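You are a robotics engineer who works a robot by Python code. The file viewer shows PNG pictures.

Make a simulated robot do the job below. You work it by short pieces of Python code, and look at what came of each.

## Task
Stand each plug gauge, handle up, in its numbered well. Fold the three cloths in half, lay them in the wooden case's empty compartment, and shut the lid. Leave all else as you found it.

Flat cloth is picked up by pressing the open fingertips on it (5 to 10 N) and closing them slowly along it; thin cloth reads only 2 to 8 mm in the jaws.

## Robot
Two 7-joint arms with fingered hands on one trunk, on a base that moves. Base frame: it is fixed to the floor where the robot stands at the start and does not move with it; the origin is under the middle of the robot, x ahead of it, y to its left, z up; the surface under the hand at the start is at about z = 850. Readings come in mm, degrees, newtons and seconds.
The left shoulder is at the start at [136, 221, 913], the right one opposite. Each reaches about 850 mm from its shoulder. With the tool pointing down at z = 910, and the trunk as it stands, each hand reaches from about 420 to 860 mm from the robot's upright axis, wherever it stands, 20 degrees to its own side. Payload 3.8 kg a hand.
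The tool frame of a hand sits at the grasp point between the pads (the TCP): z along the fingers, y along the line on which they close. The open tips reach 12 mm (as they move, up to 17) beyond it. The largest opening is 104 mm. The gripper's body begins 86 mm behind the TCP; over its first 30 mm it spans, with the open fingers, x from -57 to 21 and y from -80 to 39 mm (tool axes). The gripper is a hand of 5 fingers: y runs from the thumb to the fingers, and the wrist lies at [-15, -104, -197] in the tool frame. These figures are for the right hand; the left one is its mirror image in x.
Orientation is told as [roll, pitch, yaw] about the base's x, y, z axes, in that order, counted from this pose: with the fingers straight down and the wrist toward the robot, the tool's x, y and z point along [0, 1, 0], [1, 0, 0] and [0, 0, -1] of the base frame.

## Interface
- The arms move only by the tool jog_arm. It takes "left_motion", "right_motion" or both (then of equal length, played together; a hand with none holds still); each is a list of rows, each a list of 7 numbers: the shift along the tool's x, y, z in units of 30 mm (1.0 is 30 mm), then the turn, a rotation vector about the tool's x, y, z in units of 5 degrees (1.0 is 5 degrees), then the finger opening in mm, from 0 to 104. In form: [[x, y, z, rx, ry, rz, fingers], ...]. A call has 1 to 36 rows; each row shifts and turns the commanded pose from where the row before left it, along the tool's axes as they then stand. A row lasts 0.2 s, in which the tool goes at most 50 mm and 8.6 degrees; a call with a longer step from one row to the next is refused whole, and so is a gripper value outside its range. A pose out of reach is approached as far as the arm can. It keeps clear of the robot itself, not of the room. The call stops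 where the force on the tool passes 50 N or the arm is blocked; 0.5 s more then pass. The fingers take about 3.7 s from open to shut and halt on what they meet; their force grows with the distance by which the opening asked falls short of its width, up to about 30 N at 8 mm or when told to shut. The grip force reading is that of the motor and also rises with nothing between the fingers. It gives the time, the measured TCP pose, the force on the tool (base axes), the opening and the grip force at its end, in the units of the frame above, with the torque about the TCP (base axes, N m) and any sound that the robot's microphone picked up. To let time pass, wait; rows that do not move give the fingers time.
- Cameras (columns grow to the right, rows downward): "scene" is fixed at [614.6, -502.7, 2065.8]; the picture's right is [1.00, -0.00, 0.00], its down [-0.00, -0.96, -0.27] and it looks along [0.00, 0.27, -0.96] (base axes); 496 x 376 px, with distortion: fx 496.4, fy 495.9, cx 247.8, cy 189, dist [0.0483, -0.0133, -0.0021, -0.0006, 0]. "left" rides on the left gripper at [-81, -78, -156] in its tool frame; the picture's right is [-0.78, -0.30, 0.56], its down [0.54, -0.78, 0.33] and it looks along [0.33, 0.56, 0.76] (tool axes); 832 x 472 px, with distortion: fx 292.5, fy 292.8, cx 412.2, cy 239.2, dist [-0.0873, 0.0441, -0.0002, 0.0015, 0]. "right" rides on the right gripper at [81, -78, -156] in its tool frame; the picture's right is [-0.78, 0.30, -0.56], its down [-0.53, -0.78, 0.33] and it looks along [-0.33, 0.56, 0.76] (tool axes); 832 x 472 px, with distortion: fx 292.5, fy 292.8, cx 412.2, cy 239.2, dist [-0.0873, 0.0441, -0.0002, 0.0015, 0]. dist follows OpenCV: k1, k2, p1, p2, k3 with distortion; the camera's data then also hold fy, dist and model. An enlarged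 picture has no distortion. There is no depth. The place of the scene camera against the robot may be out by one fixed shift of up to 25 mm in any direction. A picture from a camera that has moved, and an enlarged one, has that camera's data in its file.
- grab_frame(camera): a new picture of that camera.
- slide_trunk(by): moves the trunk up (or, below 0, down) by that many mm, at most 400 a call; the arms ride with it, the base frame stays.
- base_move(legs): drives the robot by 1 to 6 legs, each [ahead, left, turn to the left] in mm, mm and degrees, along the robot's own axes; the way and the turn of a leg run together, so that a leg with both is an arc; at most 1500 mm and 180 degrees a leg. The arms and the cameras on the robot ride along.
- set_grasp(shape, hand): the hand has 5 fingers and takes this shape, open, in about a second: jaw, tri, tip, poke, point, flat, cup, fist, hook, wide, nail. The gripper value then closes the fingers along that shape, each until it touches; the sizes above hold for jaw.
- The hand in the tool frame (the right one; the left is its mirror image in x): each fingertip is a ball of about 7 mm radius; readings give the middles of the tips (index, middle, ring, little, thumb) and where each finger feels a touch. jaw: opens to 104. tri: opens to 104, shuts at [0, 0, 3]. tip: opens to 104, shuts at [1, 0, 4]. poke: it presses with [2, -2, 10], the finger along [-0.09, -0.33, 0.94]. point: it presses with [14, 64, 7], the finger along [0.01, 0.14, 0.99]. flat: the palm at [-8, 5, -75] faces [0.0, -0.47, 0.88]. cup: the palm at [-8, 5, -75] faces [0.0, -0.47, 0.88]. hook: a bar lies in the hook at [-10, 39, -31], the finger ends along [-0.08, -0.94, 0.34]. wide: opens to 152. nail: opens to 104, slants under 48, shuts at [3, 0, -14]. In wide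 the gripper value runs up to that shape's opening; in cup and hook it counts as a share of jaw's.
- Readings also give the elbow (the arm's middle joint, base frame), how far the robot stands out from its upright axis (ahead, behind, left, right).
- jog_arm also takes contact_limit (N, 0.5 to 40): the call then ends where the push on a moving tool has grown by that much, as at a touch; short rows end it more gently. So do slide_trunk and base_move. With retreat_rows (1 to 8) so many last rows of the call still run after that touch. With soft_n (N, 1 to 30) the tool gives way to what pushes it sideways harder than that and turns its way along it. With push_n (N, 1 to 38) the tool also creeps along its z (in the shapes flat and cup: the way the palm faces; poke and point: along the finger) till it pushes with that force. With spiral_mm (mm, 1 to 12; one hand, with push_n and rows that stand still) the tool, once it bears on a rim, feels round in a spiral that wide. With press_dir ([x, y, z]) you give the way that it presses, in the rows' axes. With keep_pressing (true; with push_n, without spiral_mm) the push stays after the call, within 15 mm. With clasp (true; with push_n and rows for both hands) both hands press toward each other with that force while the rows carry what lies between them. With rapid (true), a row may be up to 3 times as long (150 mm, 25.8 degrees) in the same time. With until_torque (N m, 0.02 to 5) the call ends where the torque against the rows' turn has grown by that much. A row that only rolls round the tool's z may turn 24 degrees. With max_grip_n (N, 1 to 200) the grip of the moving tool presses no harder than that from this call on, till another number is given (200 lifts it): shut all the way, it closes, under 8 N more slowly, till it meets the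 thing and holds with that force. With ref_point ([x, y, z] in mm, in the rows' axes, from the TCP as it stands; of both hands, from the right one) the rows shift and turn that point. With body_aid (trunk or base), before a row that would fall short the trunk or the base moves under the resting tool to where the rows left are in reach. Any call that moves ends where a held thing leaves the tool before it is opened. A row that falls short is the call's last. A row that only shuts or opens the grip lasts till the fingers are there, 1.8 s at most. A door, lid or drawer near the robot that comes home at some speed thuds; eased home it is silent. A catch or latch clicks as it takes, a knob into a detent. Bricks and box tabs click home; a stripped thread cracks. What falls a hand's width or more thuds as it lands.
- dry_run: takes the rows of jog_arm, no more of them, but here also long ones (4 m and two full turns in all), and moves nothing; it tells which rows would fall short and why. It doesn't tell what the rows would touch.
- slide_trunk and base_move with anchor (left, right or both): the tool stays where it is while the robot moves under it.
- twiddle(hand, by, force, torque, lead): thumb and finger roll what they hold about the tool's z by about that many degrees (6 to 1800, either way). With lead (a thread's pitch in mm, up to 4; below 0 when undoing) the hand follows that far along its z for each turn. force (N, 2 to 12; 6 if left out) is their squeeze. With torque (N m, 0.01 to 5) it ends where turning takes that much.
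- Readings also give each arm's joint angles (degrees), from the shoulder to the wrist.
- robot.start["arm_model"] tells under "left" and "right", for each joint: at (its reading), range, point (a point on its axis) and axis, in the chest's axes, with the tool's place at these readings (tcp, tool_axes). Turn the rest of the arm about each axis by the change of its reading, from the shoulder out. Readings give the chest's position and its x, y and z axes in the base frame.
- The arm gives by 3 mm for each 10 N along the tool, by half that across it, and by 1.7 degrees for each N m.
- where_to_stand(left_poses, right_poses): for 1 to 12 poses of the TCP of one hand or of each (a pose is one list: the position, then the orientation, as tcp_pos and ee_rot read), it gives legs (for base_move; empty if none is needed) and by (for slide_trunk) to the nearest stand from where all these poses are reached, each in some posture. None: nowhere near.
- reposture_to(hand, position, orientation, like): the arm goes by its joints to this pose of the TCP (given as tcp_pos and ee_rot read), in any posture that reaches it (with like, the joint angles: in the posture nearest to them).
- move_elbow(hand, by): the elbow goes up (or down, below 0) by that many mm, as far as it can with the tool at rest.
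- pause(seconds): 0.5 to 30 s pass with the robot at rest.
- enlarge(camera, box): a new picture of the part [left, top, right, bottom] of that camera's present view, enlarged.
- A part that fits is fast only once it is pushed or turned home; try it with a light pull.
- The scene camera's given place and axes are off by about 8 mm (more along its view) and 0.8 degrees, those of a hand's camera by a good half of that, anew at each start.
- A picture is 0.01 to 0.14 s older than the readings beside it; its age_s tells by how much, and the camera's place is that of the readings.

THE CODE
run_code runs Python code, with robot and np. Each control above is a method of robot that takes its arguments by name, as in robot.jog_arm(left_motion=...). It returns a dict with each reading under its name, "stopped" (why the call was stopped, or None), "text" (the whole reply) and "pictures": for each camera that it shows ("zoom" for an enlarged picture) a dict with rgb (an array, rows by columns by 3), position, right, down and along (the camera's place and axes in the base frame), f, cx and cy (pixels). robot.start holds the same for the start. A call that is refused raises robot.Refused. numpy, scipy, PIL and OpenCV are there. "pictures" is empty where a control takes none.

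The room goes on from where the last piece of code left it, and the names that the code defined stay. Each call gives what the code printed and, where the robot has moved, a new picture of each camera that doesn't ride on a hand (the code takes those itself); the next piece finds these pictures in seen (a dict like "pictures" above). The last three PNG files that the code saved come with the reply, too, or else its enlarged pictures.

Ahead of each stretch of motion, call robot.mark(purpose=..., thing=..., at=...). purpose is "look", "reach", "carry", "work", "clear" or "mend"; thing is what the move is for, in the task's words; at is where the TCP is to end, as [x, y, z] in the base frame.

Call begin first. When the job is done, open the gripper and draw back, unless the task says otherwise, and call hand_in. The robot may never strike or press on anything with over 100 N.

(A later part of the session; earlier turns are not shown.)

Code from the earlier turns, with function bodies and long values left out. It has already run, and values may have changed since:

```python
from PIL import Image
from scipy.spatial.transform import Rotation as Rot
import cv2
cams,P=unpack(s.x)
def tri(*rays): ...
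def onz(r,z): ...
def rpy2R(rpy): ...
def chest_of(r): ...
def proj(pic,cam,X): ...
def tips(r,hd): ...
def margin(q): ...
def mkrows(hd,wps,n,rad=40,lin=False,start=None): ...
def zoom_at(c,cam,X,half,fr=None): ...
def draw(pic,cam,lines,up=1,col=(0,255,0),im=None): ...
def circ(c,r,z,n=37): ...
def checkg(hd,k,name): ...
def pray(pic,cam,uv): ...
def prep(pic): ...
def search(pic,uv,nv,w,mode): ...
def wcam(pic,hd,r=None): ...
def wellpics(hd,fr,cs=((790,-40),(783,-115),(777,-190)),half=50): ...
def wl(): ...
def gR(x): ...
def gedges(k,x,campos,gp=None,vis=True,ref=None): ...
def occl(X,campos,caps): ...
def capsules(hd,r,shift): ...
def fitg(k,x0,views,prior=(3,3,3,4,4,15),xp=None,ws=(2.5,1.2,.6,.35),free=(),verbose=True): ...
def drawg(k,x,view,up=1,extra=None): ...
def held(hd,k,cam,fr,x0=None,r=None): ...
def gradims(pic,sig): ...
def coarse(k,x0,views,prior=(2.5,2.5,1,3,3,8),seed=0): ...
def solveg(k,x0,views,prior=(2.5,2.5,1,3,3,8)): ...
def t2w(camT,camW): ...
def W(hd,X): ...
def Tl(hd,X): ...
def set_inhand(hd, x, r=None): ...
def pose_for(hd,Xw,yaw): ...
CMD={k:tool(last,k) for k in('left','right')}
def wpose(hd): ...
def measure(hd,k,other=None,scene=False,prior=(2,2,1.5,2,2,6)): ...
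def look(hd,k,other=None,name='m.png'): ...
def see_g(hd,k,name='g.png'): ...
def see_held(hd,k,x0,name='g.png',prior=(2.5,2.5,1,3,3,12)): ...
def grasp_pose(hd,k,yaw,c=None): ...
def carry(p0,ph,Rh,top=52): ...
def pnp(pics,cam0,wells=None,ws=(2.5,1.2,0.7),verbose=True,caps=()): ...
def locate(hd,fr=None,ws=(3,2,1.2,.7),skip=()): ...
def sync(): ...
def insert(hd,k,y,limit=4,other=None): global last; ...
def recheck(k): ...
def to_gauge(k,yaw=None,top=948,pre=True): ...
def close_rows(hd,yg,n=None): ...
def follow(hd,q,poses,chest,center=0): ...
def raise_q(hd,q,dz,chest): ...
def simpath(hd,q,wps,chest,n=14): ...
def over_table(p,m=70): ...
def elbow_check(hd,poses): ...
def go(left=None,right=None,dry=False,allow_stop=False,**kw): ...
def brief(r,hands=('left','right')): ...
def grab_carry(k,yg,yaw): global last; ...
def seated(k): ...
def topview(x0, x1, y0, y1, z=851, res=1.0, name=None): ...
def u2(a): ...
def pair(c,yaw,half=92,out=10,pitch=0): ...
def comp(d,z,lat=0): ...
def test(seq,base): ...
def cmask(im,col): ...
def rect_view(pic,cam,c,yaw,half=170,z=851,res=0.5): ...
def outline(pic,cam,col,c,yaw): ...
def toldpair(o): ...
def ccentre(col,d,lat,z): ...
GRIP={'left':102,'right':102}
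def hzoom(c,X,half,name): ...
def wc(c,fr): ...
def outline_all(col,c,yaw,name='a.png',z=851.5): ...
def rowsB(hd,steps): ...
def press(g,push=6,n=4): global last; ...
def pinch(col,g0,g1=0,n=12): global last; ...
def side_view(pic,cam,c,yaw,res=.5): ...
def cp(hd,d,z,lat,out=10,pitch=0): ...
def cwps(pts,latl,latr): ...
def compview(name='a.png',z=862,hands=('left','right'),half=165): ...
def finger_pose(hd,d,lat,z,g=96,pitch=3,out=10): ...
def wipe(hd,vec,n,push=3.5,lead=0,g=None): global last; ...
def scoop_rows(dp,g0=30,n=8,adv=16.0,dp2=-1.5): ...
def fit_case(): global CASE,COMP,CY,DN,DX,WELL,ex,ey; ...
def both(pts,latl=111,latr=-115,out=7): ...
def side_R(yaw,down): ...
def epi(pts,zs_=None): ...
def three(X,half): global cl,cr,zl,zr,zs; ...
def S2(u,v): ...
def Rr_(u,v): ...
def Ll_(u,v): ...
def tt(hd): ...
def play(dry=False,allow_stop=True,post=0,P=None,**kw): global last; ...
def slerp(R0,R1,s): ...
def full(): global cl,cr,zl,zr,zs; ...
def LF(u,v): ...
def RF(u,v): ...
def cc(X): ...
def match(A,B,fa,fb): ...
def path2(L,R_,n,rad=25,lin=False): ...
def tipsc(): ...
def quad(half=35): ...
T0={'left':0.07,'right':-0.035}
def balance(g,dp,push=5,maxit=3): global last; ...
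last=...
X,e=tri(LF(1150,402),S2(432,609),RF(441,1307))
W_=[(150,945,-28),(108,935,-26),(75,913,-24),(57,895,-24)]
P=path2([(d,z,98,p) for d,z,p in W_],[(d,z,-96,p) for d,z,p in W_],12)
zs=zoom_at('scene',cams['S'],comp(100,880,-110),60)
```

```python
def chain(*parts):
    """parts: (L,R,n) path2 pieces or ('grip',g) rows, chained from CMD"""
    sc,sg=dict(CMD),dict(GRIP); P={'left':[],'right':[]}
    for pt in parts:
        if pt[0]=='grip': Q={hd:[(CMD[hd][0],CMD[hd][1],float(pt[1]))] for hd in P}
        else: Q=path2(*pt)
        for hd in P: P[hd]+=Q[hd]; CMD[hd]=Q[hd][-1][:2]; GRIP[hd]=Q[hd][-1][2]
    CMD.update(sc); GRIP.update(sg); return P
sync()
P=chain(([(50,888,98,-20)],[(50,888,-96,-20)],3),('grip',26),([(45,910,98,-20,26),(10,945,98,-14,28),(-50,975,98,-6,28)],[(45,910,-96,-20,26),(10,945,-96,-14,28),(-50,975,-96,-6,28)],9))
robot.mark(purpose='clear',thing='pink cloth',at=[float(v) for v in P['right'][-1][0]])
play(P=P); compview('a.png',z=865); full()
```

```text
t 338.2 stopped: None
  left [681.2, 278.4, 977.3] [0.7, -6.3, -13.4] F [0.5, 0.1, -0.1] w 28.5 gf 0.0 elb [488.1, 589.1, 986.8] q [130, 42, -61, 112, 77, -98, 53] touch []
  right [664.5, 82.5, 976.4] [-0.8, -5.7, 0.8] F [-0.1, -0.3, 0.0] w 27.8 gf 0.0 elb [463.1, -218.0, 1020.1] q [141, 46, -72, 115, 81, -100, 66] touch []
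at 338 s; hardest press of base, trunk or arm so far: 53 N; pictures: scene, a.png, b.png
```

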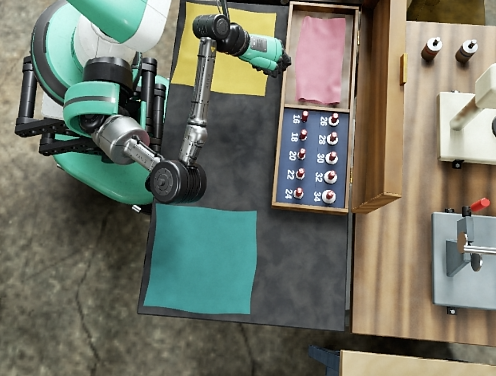

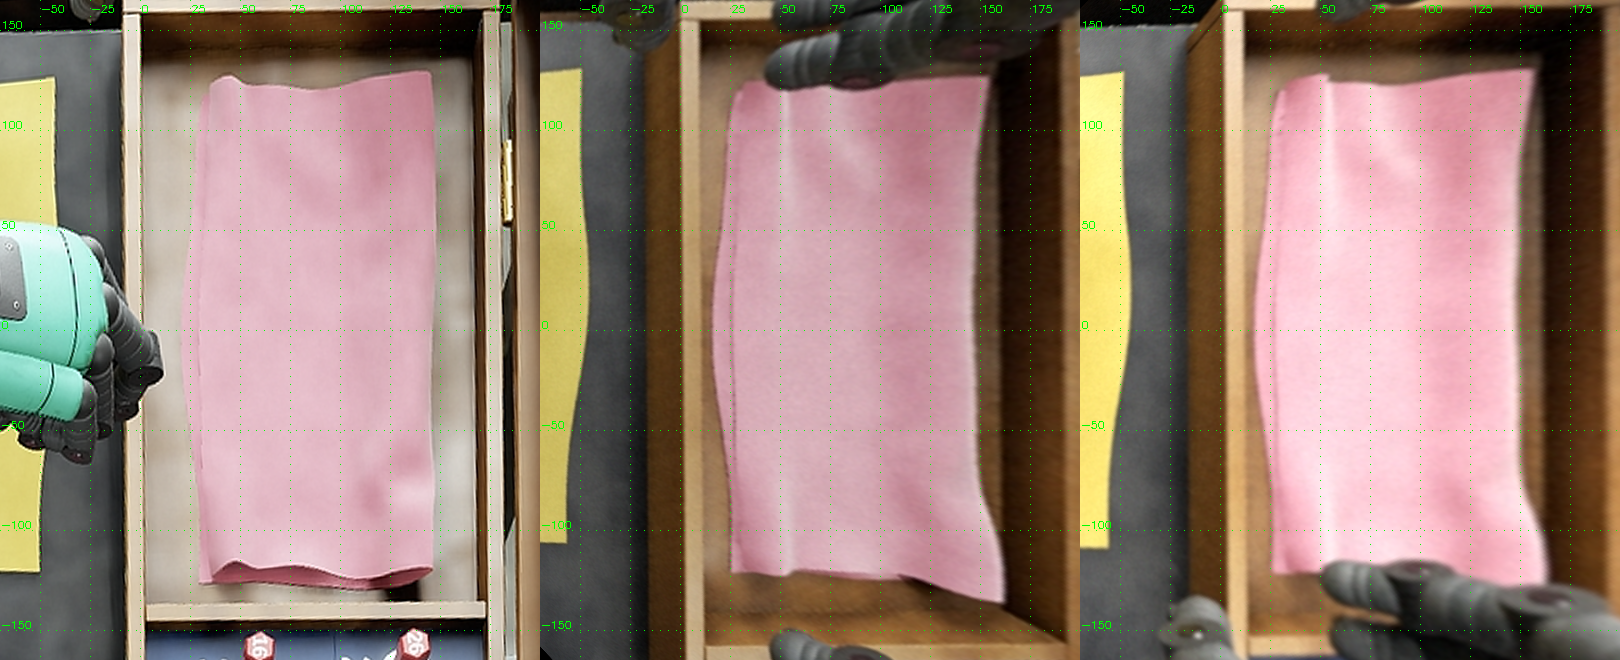

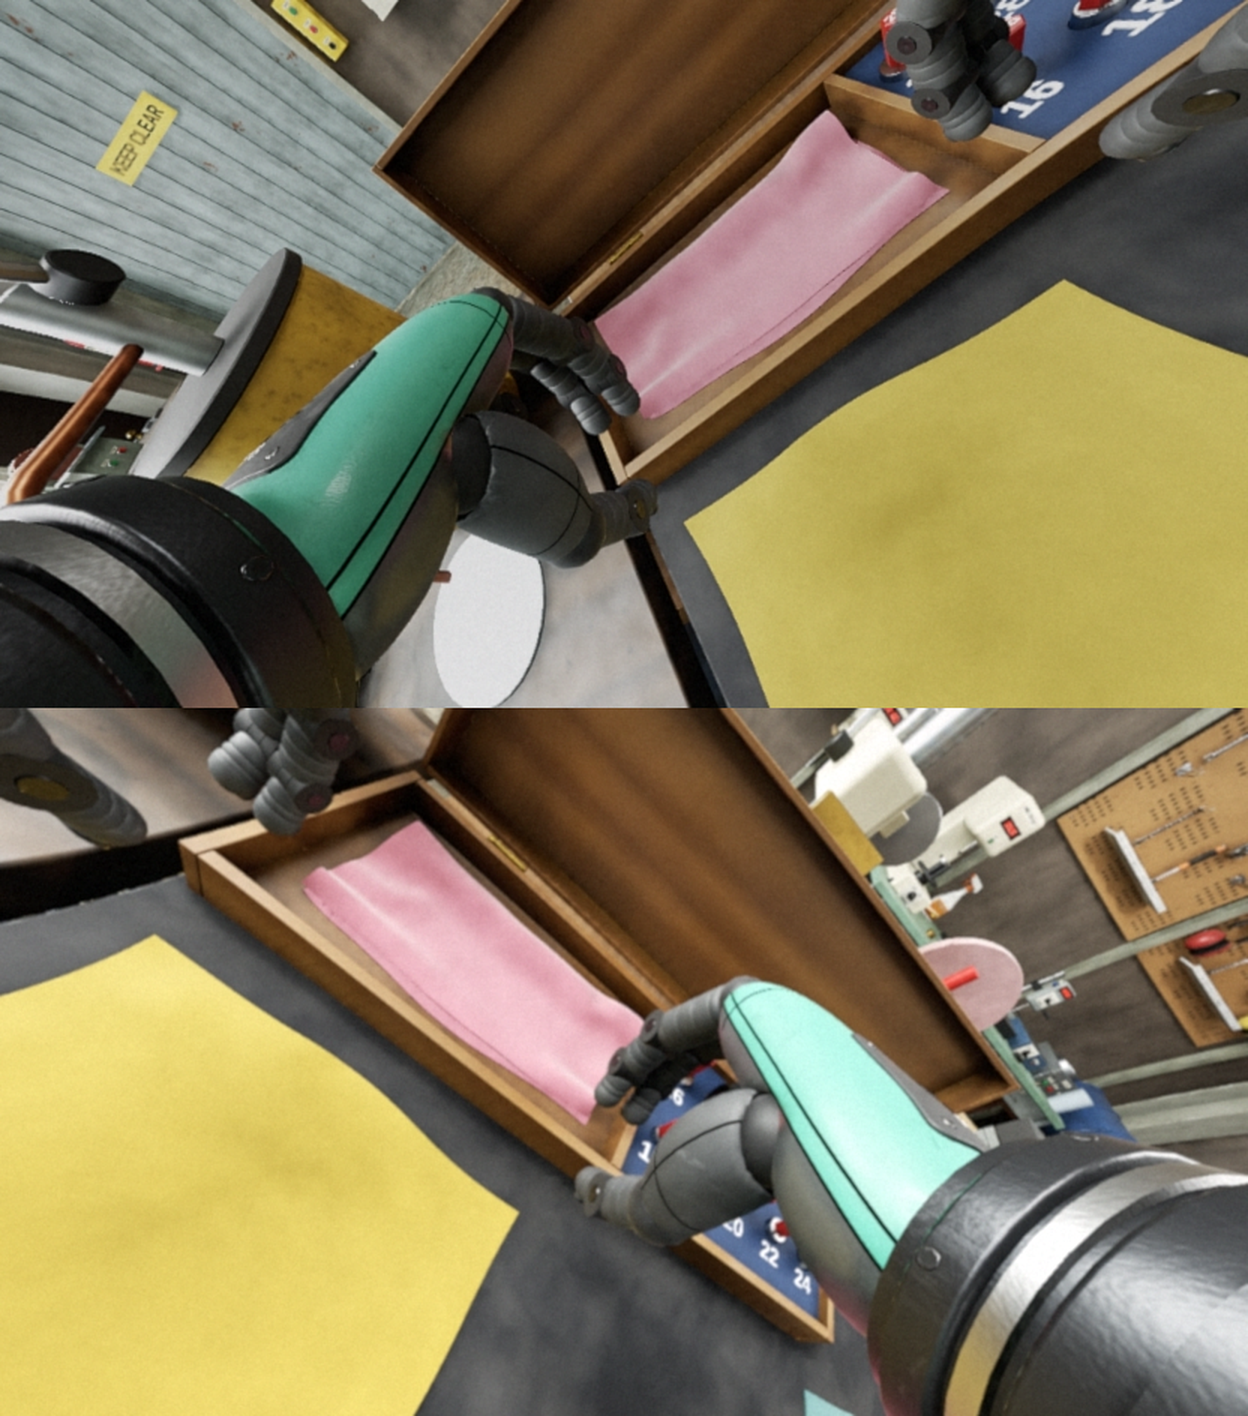

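```python
zy=zoom_at('scene',cams['S'],np.array([470,215,851.]),145); zt=zoom_at('scene',cams['S'],np.array([430,-355,851.]),145)
def rect(pic,cam,x0,x1,y0,y1,z=851.5,k=3):
    gx=np.arange(x0,x1,1/k); gy=np.arange(y1,y0,-1/k); A,B=np.meshgrid(gx,gy); X=np.c_[A.ravel(),B.ravel(),np.full(A.size,z)]
    uv=proj(pic,cam,X)[0].reshape(*A.shape,2).astype(np.float32); im=cv2.remap(pic['rgb'],uv[...,0],uv[...,1],cv2.INTER_CUBIC)
    for x in range(int(np.ceil(x0/20)*20),int(x1),20):
        u=int((x-x0)*k); im[::10,u]=(255,0,0); cv2.putText(im,str(x),(u+1,12),0,.4,(255,0,0))
    for y in range(int(np.ceil(y0/20)*20)+20,int(y1),20):
        v=int((y1-y)*k); im[v,::10]=(255,0,0); cv2.putText(im,str(y),(1,v-2),0,.4,(255,0,0))
    return im
Image.fromarray(np.hstack([rect(zy,cams['S'],380,520,80,380),rect(zt,cams['S'],320,460,-500,-200)])).save('a.png')
```

```text
at 338 s; hardest press of base, trunk or arm so far: 53 N; pictures: a.png
```

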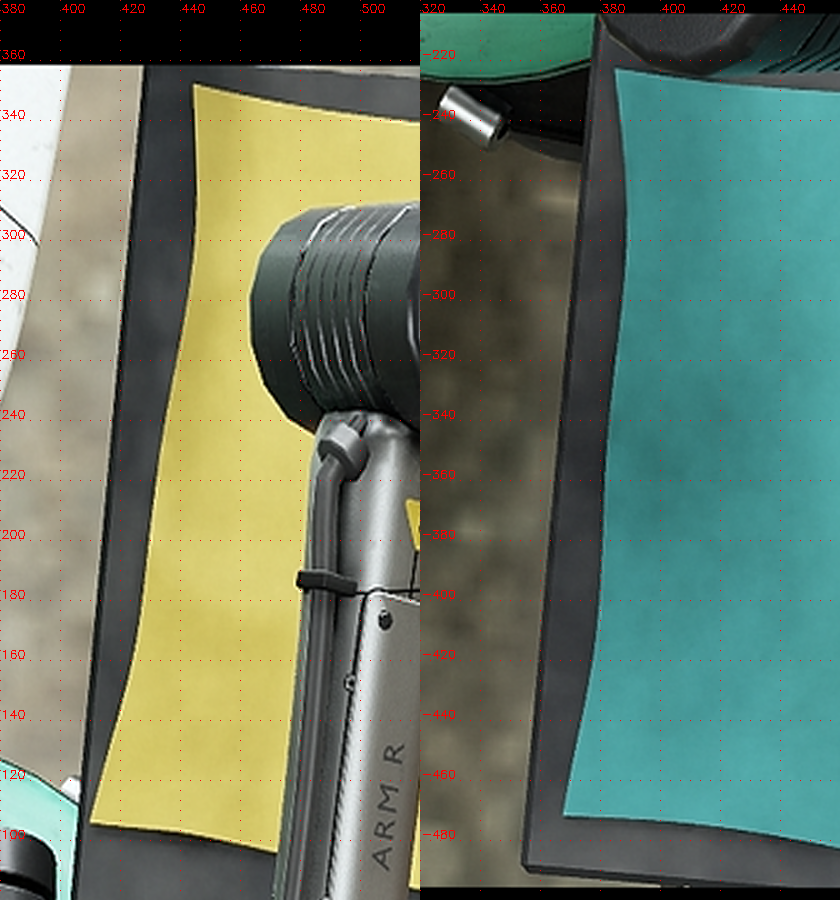

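```python
ch=chest_of(last); print(ch)
def scoop_pose(hd,edge_pt,yaw,back=3.5,pitch=-2,z=864):
    e1,e2=u2(yaw); R=Rot.from_rotvec(e2*np.radians(pitch)).as_matrix()@rpy2R([0,0,yaw])
    return np.r_[edge_pt,z]+e1*(19.3-back),R
YL=scoop_pose('left',(445.3,325),-12); YR=scoop_pose('right',(417.0,132),-4); print(YL[0],YR[0],np.linalg.norm(YL[0]-YR[0]))
for bx,by in ((10,225),(-10,225),(-30,225),(-50,225),(-10,193),(-30,193)):
    sh=np.array([bx-131,by-193,0.]); out=[]
    for hd,(p,R) in(('left',YL),('right',YR)):
        poses=mkrows(hd,[(p-sh+[0,0,40],R),(p-sh,R)],10)[1]
        o=follow(hd,np.array(last[hd+'_joint angles']),poses,ch); q,e,el=o[-1]; out.append('%s e%.0f m%.0f elb %s q4 %.0f'%(hd,e,margin(q),(el+sh).round(),q[3]))
    print(bx,by,out)
print({k:v for k,v in last.items() if not k.startswith(('left','right')) and k not in('text','pictures')})
```

```text
(array([227.5, 192. , 935.2]), array([[ 0.9,  0. ,  0.4],
       [ 0. ,  1. ,  0. ],
       [-0.4,  0. ,  0.9]]))
[460.8 321.7 864. ] [432.8 130.9 864. ] 192.8595452091182
10 225 ['left e0 m4 elb [331. 668. 944.] q4 140', 'right e0 m1 elb [ 338. -200.  999.] q4 143']
-10 225 ['left e0 m7 elb [315. 665. 942.] q4 137', 'right e0 m4 elb [ 320. -200.  995.] q4 140']
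-30 225 ['left e0 m11 elb [299. 662. 940.] q4 133', 'right e0 m7 elb [ 303. -198.  991.] q4 137']
-50 225 ['left e0 m14 elb [283. 658. 939.] q4 130', 'right e0 m11 elb [ 286. -196.  988.] q4 133']
-10 193 ['left e0 m5 elb [284. 657. 936.] q4 139', 'right e0 m8 elb [ 343. -201. 1006.] q4 136']
-30 193 ['left e0 m9 elb [270. 653. 935.] q4 135', 'right e0 m11 elb [ 325. -201. 1002.] q4 133']
{'stopped': None, 'clock': 338.2, 'trunk travel left (down, up)': [-35.0, 421.0], 'robot x, y, heading': [131.4, 193.4, 0.1], 'stands out': [610.0, 380.0, 470.0, 480.0], 'chest position': [227.5, 192.0, 935.2], 'chest axes': [[0.8969, 0.0, -0.4423], [0.0, 1.0, 0.0], [0.4423, 0.0, 0.8969]], 'hardest press of base, trunk or arm so far': '53 N', 'stops so far': 2}
at 338 s; hardest press of base, trunk or arm so far: 53 N; pictures: none, as the robot has not moved
```

```python
robot.mark(purpose='reach',thing='yellow cloth',at=[float(v) for v in YR[0]])
last=robot.base_move(legs=[[-150,12,0]]); sync(); brief(last); print(last['robot x, y, heading'])
if not last['stopped']:
    wl=[(Tl('left',YL[0]+[8,0,45]),YL[1],24),(Tl('left',YL[0]+[0,0,14]),YL[1],24)]; wr=[(Tl('right',YR[0]+[8,0,45]),YR[1],24),(Tl('right',YR[0]+[0,0,14]),YR[1],24)]
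    if go(left=wl,right=wr,n=8,dry=True):
        go(left=wl,right=wr,n=8)
def hov(c,half=45,z=851.5):
    ims=[]
    for hd in('left','right'):
        p=W(hd,np.array(last[hd+'_tcp_pos'])); row=[]
        for cam_ in('left','right','scene'):
            if cam_=='scene': pic,cm=zoom_at('scene',cams['S'],np.r_[p[:2],z],half*1.3),cams['S']
            else: pic,cm=hzoom(cam_,np.r_[p[:2],z],half*1.3,None)
            x0,y1=int(p[0]-half),int(p[1]+half); im=rect(pic,cm,x0,x0+2*half,y1-2*half,y1,z,5)
            for t in tips(last,hd)[[0,1,4]]:
                q=W(hd,t); cv2.circle(im,(int((q[0]-x0)*5),int((y1-q[1])*5)),5,(0,0,255),-1)
            row.append(im)
        ims.append(np.hstack(row))
    Image.fromarray(np.vstack(ims)).save('a.png')
hov(None)
```

```text
t 340.1 stopped: None
  left [533.4, 290.9, 976.5] [0.7, -6.0, -13.3] F [0.6, -0.1, 0.0] w 28.5 gf 0.0 elb [339.9, 599.8, 987.0] q [130, 42, -61, 112, 77, -98, 53] touch []
  right [517.5, 95.0, 975.8] [-0.8, -5.6, 0.9] F [-0.2, -0.2, 0.3] w 27.8 gf 0.0 elb [316.1, -205.8, 1019.9] q [141, 46, -72, 115, 81, -100, 66] touch []
[-21.7, 204.3, 0.3]
n 8 ['every row is in reach']
  sim left elbow min over table 9999 margin 9 err 0.2 end elbow [295. 656. 944.] [120.  57. -60. 135.  79. -95.  63.]
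  sim right elbow min over table 1006 margin 9 err 0.1 end elbow [ 328. -200. 1006.] [ 137.   44.  -75.  135.   82. -103.   91.]
t 342.2 stopped: None
  left [460.1, 320.7, 879.1] [0.2, -2.0, -12.3] F [0.5, 0.1, 0.0] w 24.4 gf 0.1 elb [295.0, 656.3, 944.9] q [120, 57, -60, 135, 79, -95, 63] touch []
  right [434.1, 129.4, 879.4] [-0.1, -2.1, -4.0] F [-0.7, -0.5, 0.3] w 25.1 gf 0.0 elb [328.0, -199.9, 1006.3] q [137, 44, -75, 135, 82, -103, 92] touch []
   left told-target [ 0.4 -0.5  0.4]
   right told-target [-0.8  0.2  0.2]
at 342 s; hardest press of base, trunk or arm so far: 53 N; pictures: scene, a.png
```

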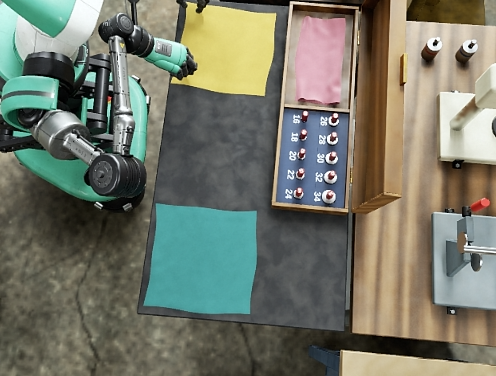

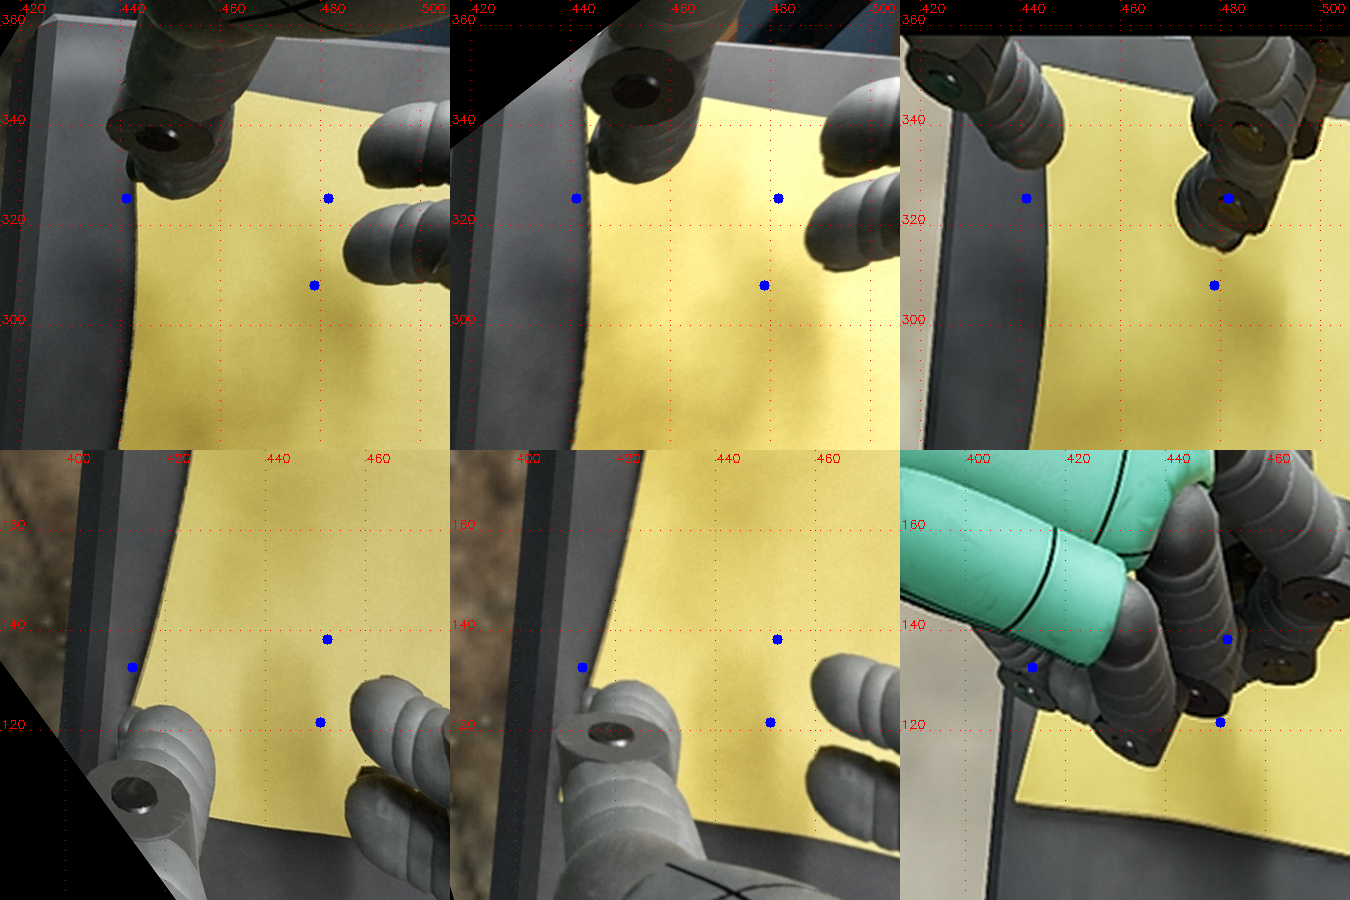

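```python
def pitchR(R,dp): return R@Rot.from_rotvec([np.radians(dp),0,0]).as_matrix()
def lever():
    return {hd:round((last[hd+'_wrist_torque'][1]-T0[hd])/max(2,last[hd+'_contact_force'][2]-F0[hd])*1000) for hd in('left','right')}
def press_down(shift,dp,dz=-11.5,g=24):
    global last,T0,F0
    sync(); T0={hd:last[hd+'_wrist_torque'][1] for hd in('left','right')}; F0={hd:last[hd+'_contact_force'][2] for hd in('left','right')}
    P={hd:[(CMD[hd][0]+np.r_[shift[hd],0]*s+[0,0,dz*t],pitchR(CMD[hd][1],dp[hd]*s),float(g)) for s,t in((.6,.4),(1,.8),(1,1))] for hd in('left','right')}
    play(P=P)
    last=robot.jog_arm(left_motion=[[0]*6+[g]]*5,right_motion=[[0]*6+[g]]*5,push_n=5); sync(); brief(last); print('lever toward thumb',lever(),T0)
robot.mark(purpose='reach',thing='yellow cloth',at=[float(v) for v in YR[0]])
press_down({'left':[-1.5,0],'right':[0,0]},{'left':1.0,'right':0.8})
print([ (W(hd,np.array(last[hd+'_tcp_pos']))).round(1) for hd in('left','right')]); quad()
```

```text
t 343.2 stopped: None
  left [457.9, 320.4, 867.5] [0.0, -1.2, -12.3] F [0.5, 0.0, 0.0] w 24.4 gf 0.0 elb [293.0, 657.9, 939.9] q [118, 57, -61, 136, 78, -95, 63] touch []
  right [433.8, 128.8, 868.0] [-0.1, -1.3, -4.0] F [-0.6, -0.2, 0.5] w 25.1 gf 0.1 elb [327.8, -200.9, 1000.0] q [135, 45, -76, 136, 81, -103, 92] touch []
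t 344.7 stopped: None
  left [458.2, 320.8, 865.2] [0.0, -1.3, -12.2] F [0.8, 0.8, 5.7] w 25.5 gf 0.1 elb [293.0, 657.9, 938.1] q [118, 58, -61, 136, 78, -94, 63] touch [0, 0, 0, 0, 1]
  right [434.1, 129.5, 863.7] [-0.1, -1.2, -4.0] F [-0.9, -0.6, 7.4] w 23.8 gf 0.1 elb [329.1, -201.0, 998.1] q [135, 45, -76, 136, 80, -102, 92] touch [0, 0, 0, 0, 1]
lever toward thumb {'left': 9, 'right': 20} {'left': 0.06, 'right': -0.06}
[array([459. , 321. , 863.9]), array([432.7, 131.7, 863.2])]
at 345 s; hardest press of base, trunk or arm so far: 53 N; pictures: scene, a.png
```

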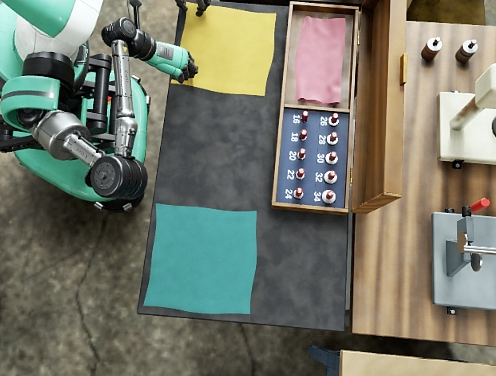

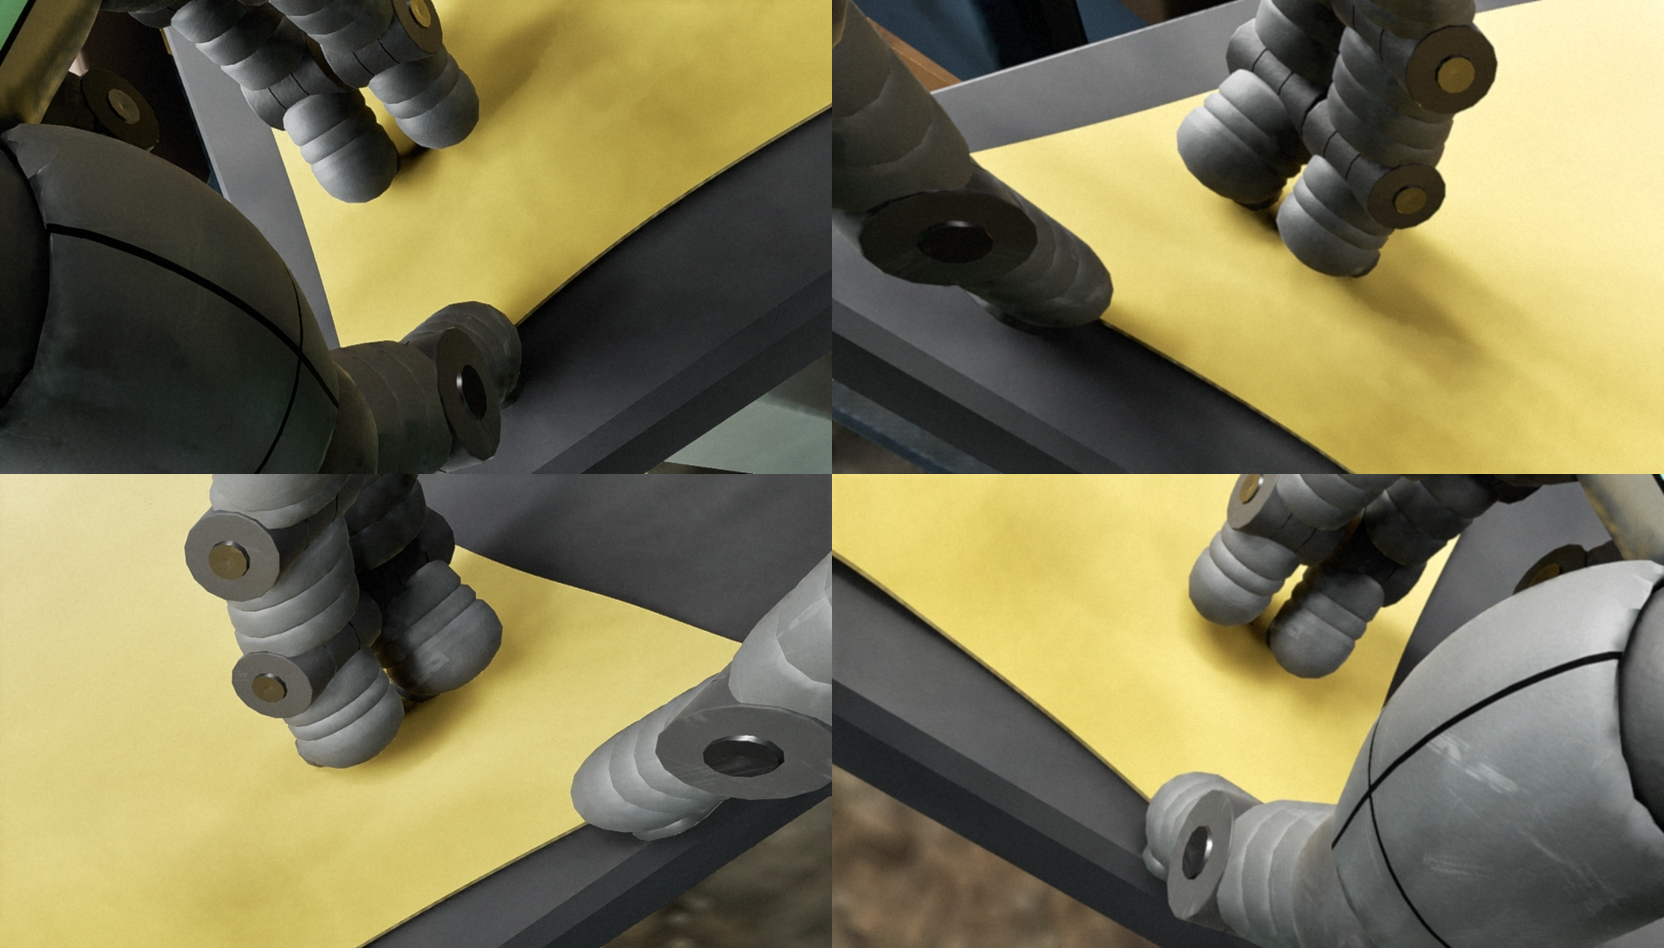

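```python
robot.mark(purpose='reach',thing='yellow cloth',at=[float(v) for v in CMD['right'][0]+[12,0,0]])
last=robot.jog_arm(left_motion=scoop_rows(1.2,24,7,12,-1.2),right_motion=scoop_rows(1.5,24,7,12,-1.2),push_n=5,max_grip_n=12); sync(); GRIP['left']=GRIP['right']=0
brief(last); print(lever()); print(tt('left'),tt('right')); quad()
```

```text
t 347.2 stopped: None
  left [468.4, 318.5, 865.8] [0.0, -1.0, -12.1] F [-2.0, 0.2, 4.2] w 0.0 gf 11.9 elb [298.9, 653.1, 937.9] q [118, 56, -62, 134, 77, -94, 62] touch []
  right [445.2, 129.2, 863.5] [0.2, -1.0, -4.1] F [-0.5, 1.1, 6.3] w 9.4 gf 11.8 elb [330.1, -202.1, 994.0] q [134, 45, -77, 134, 79, -101, 90] touch []
{'left': 38, 'right': 2}
[[-9.1, -1.0, 2.3], [8.7, 1.5, 3.3], [0.4, -9.7, 3.0]] [[7.8, 10.3, 3.4], [-8.7, 9.2, 1.6], [1.7, -3.1, 0.0]]
at 347 s; hardest press of base, trunk or arm so far: 53 N; pictures: scene, a.png
```

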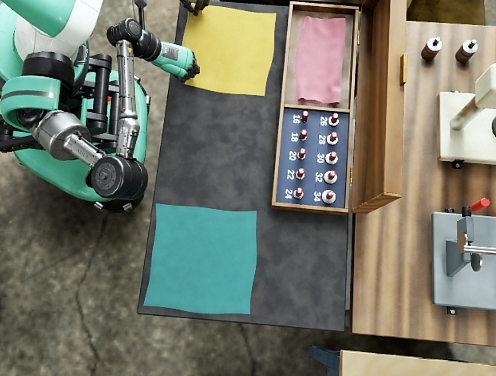

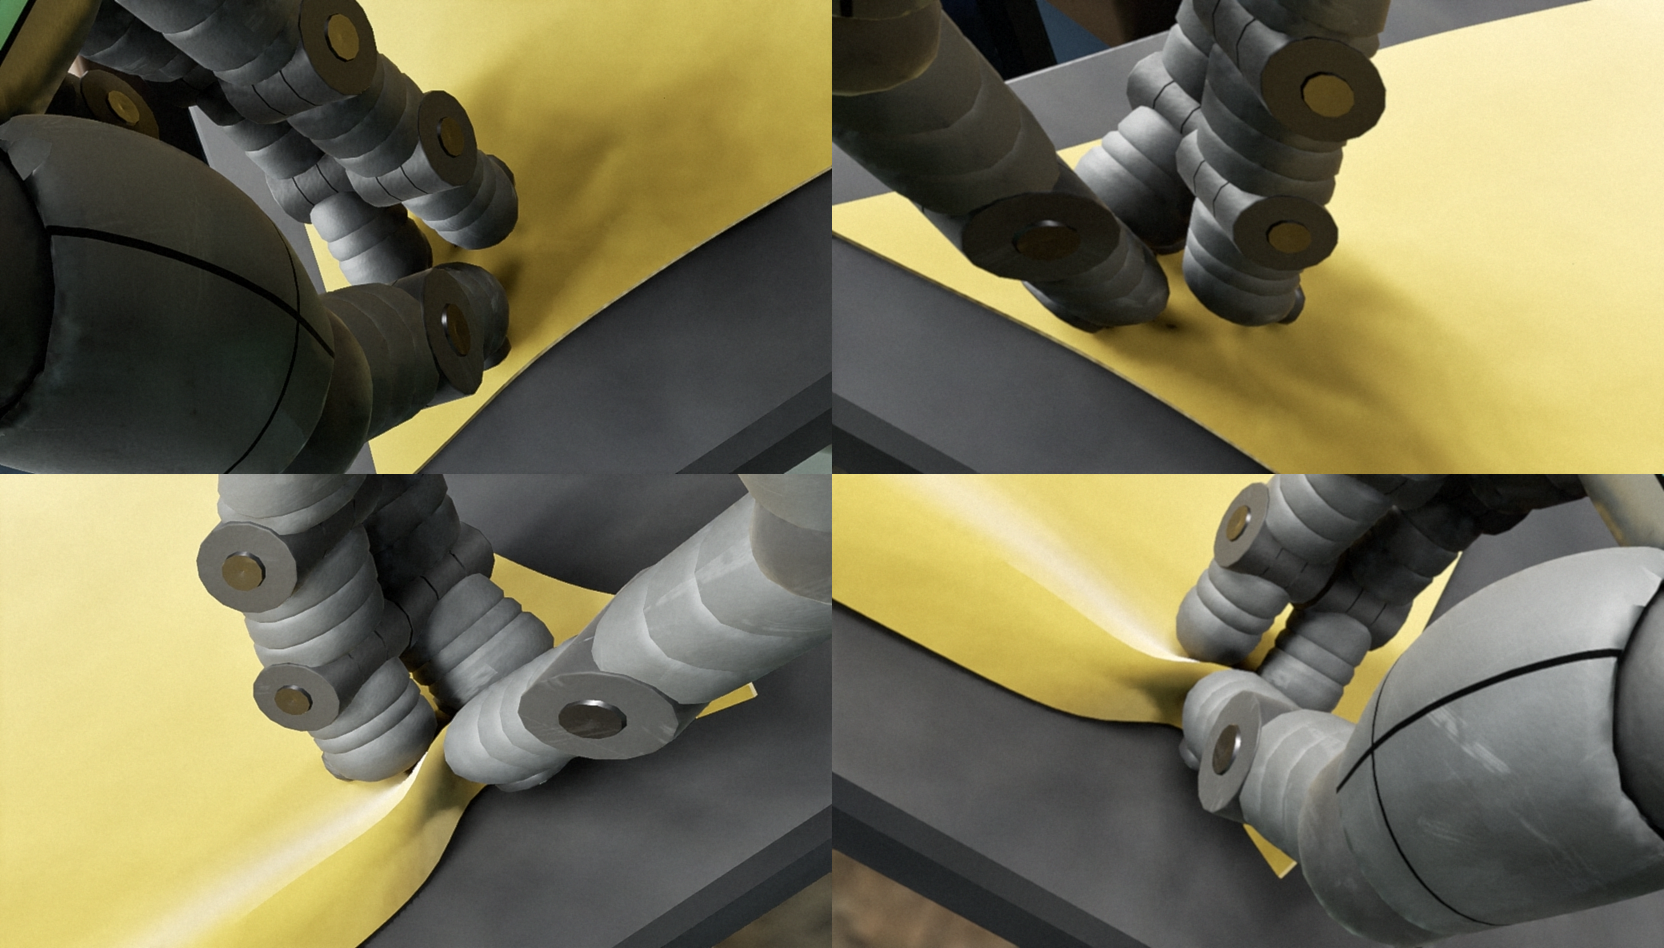

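```python
sync(); p,R=CMD['left']; e1,_=u2(-12)
robot.mark(purpose='mend',thing='yellow cloth',at=[float(v) for v in p-e1*8])
R2=pitchR(R,-0.5)
play(P={'left':[(p+[0,0,7],R,0.),(p+[0,0,9]-e1*4,R2,30.),(p+[0,0,9]-e1*8,R2,30.)]},post=2)
print(tt('left')); hov(None)
```

```text
t 349.1 stopped: None
  left [461.7, 319.8, 873.4] [0.1, -1.4, -12.1] F [0.6, 0.3, 0.0] w 29.4 gf 0.0 elb [296.9, 654.1, 941.1] q [118, 56, -60, 135, 78, -95, 63] touch []
[[-9.4, 21.9, 4.0], [8.7, 22.1, 3.6], [-0.8, -22.5, 2.6]]
at 349 s; hardest press of base, trunk or arm so far: 53 N; pictures: scene, a.png
```

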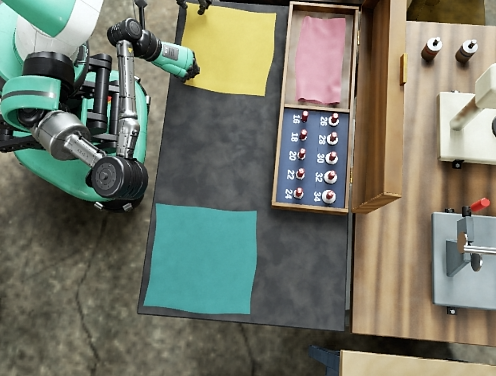

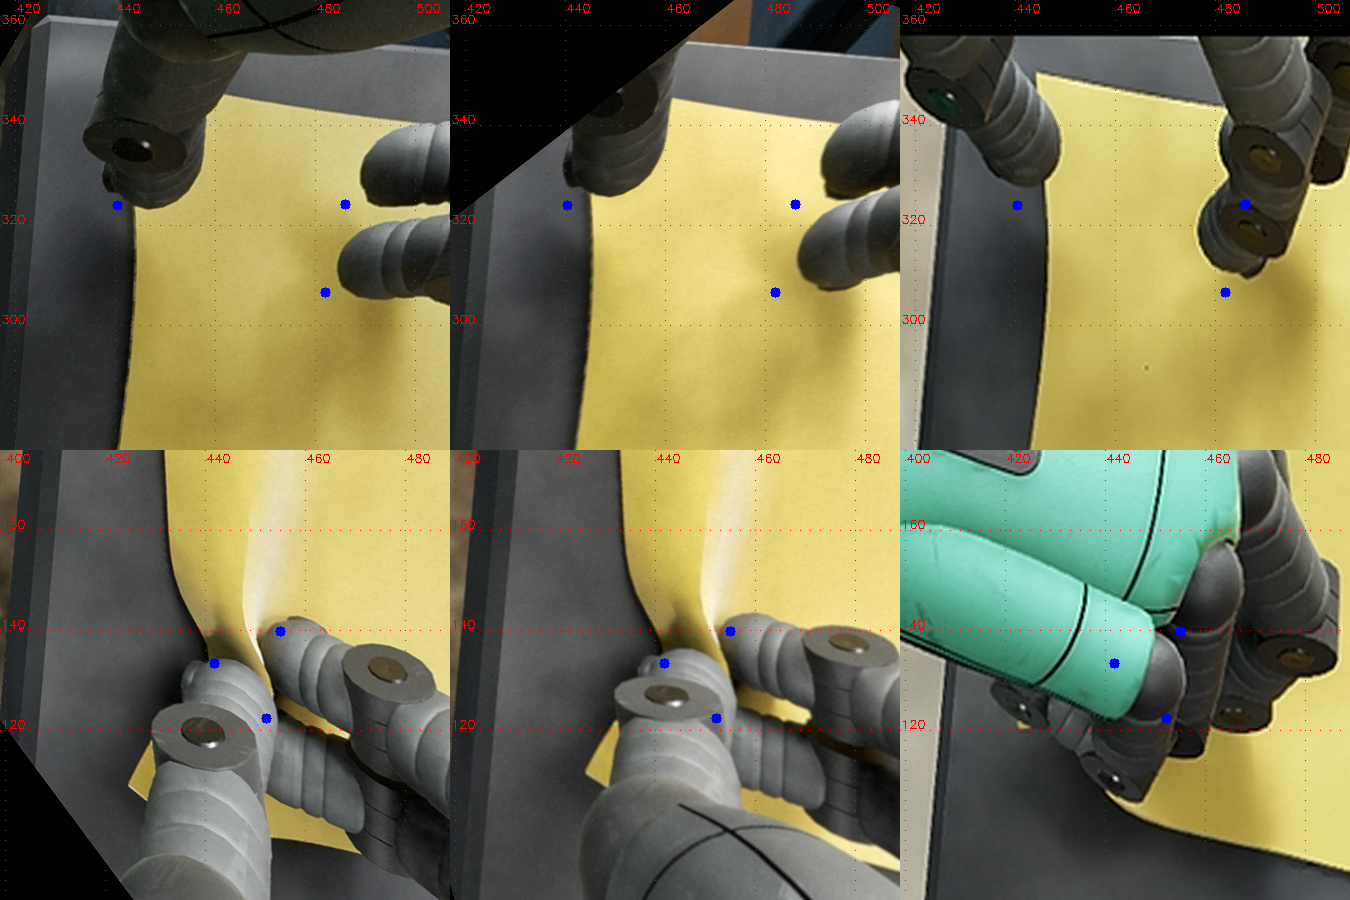

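```python
sync(); p,R=CMD['left']; T0['left']=last['left_wrist_torque'][1]; F0['left']=last['left_contact_force'][2]
robot.mark(purpose='reach',thing='yellow cloth',at=[float(v) for v in p+[-3,4.5,-8]])
play(P={'left':[(p+[-2,3,-3],R,30.),(p+[-3,4.5,-7],R,30.)]})
last=robot.jog_arm(left_motion=[[0]*6+[30]]*5,push_n=6); sync(); brief(last,('left',)); print(lever(),last['left_touch']); quad()
```

```text
t 349.9 stopped: None
  left [459.3, 324.4, 865.9] [0.1, -1.5, -12.1] F [0.7, -0.1, 0.7] w 29.4 gf 0.1 elb [291.1, 659.8, 936.9] q [117, 58, -60, 136, 78, -94, 63] touch []
t 351.2 stopped: None
  left [458.7, 324.6, 865.8] [0.0, -1.7, -12.1] F [1.1, -0.1, 6.5] w 28.9 gf 0.0 elb [290.0, 660.0, 936.0] q [117, 58, -60, 137, 78, -94, 63] touch [0, 0, 0, 0, 1]
{'left': 26, 'right': 4} [None, None, None, None, [-4.4, -26.6, 11.1]]
at 351 s; hardest press of base, trunk or arm so far: 53 N; pictures: scene, a.png
```

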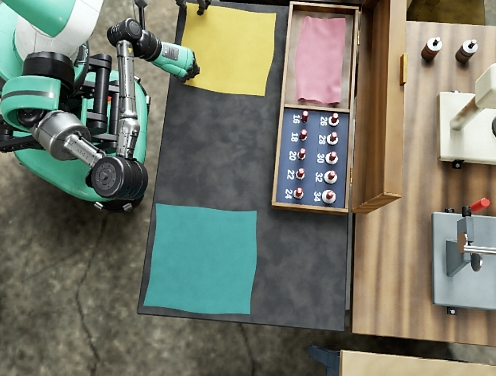

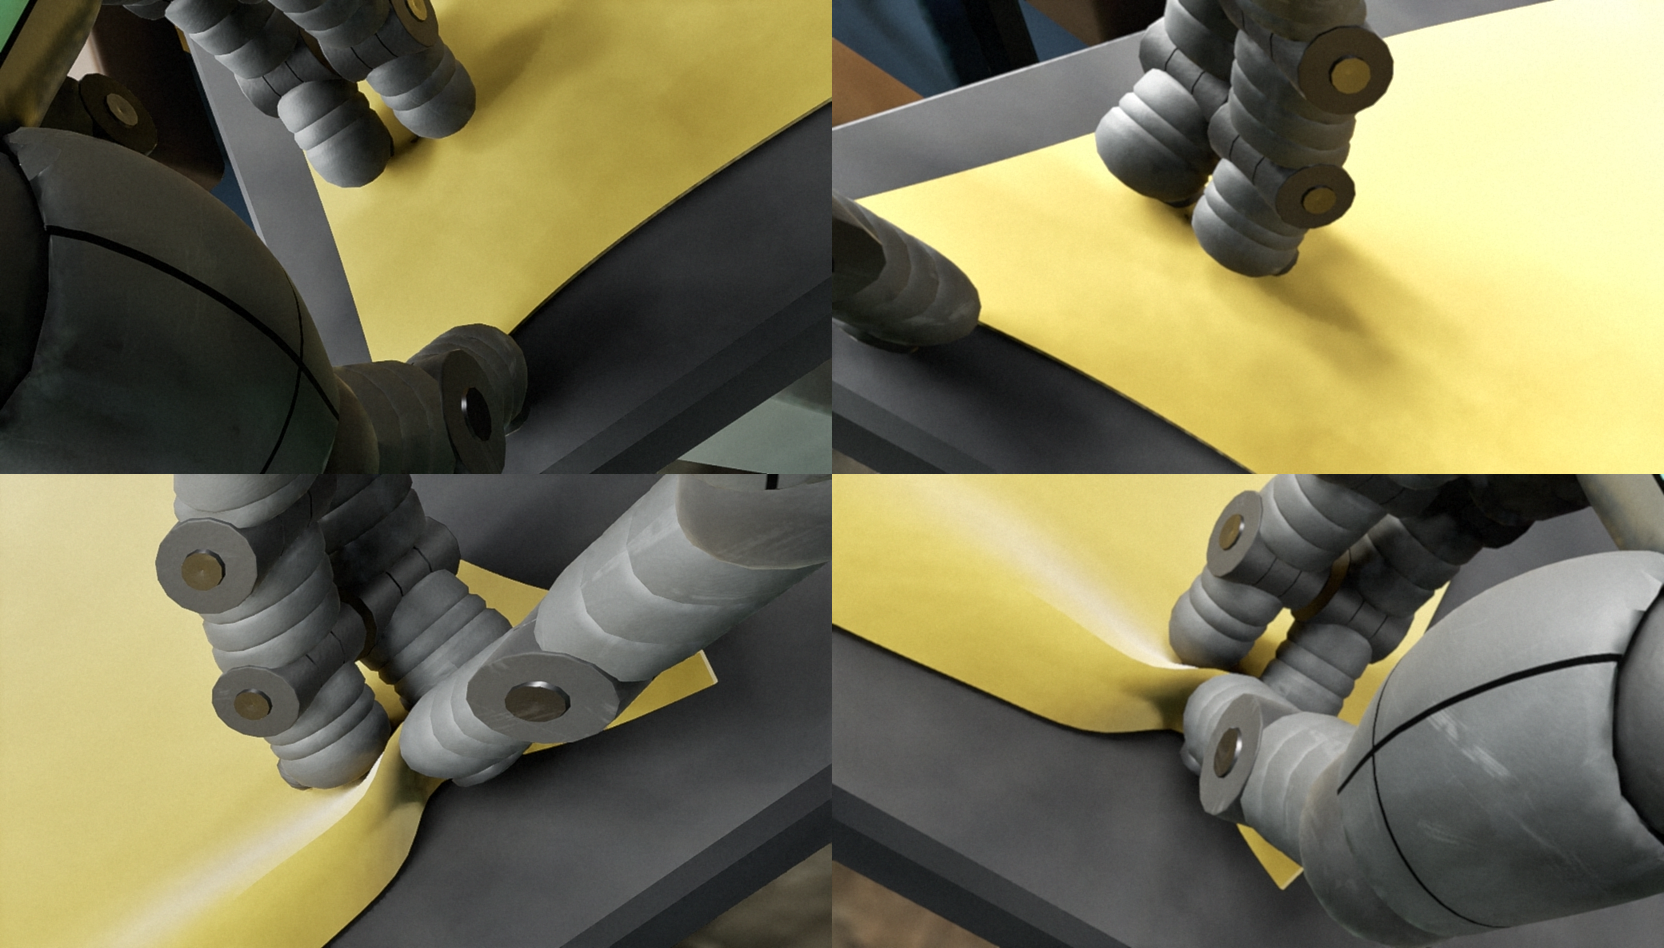

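```python
robot.mark(purpose='reach',thing='yellow cloth',at=[float(v) for v in CMD['left'][0]+[15,-3,0]])
last=robot.jog_arm(left_motion=scoop_rows(0.6,30,9,16,-0.8),push_n=6,max_grip_n=12); sync(); GRIP['left']=0
brief(last); print(lever()); print(tt('left'),tt('right')); quad()
```

```text
t 354.1 stopped: None
  left [473.9, 320.8, 864.4] [-0.2, -1.8, -12.1] F [-2.4, 0.1, 7.4] w 9.2 gf 12.2 elb [296.9, 655.0, 934.0] q [116, 56, -61, 134, 76, -94, 62] touch []
  right [445.8, 128.8, 863.9] [0.2, -1.1, -4.1] F [0.5, 1.8, 6.9] w 6.9 gf 11.6 elb [330.1, -201.9, 994.1] q [134, 45, -77, 134, 79, -101, 90] touch []
{'left': 7, 'right': -2}
[[-8.3, 8.8, 3.2], [8.0, 7.8, 1.4], [-1.0, -3.9, 0.1]] [[8.9, 9.5, 4.1], [-8.6, 7.8, 3.6], [1.7, -3.1, -0.0]]
at 354 s; hardest press of base, trunk or arm so far: 53 N; pictures: scene, a.png
```

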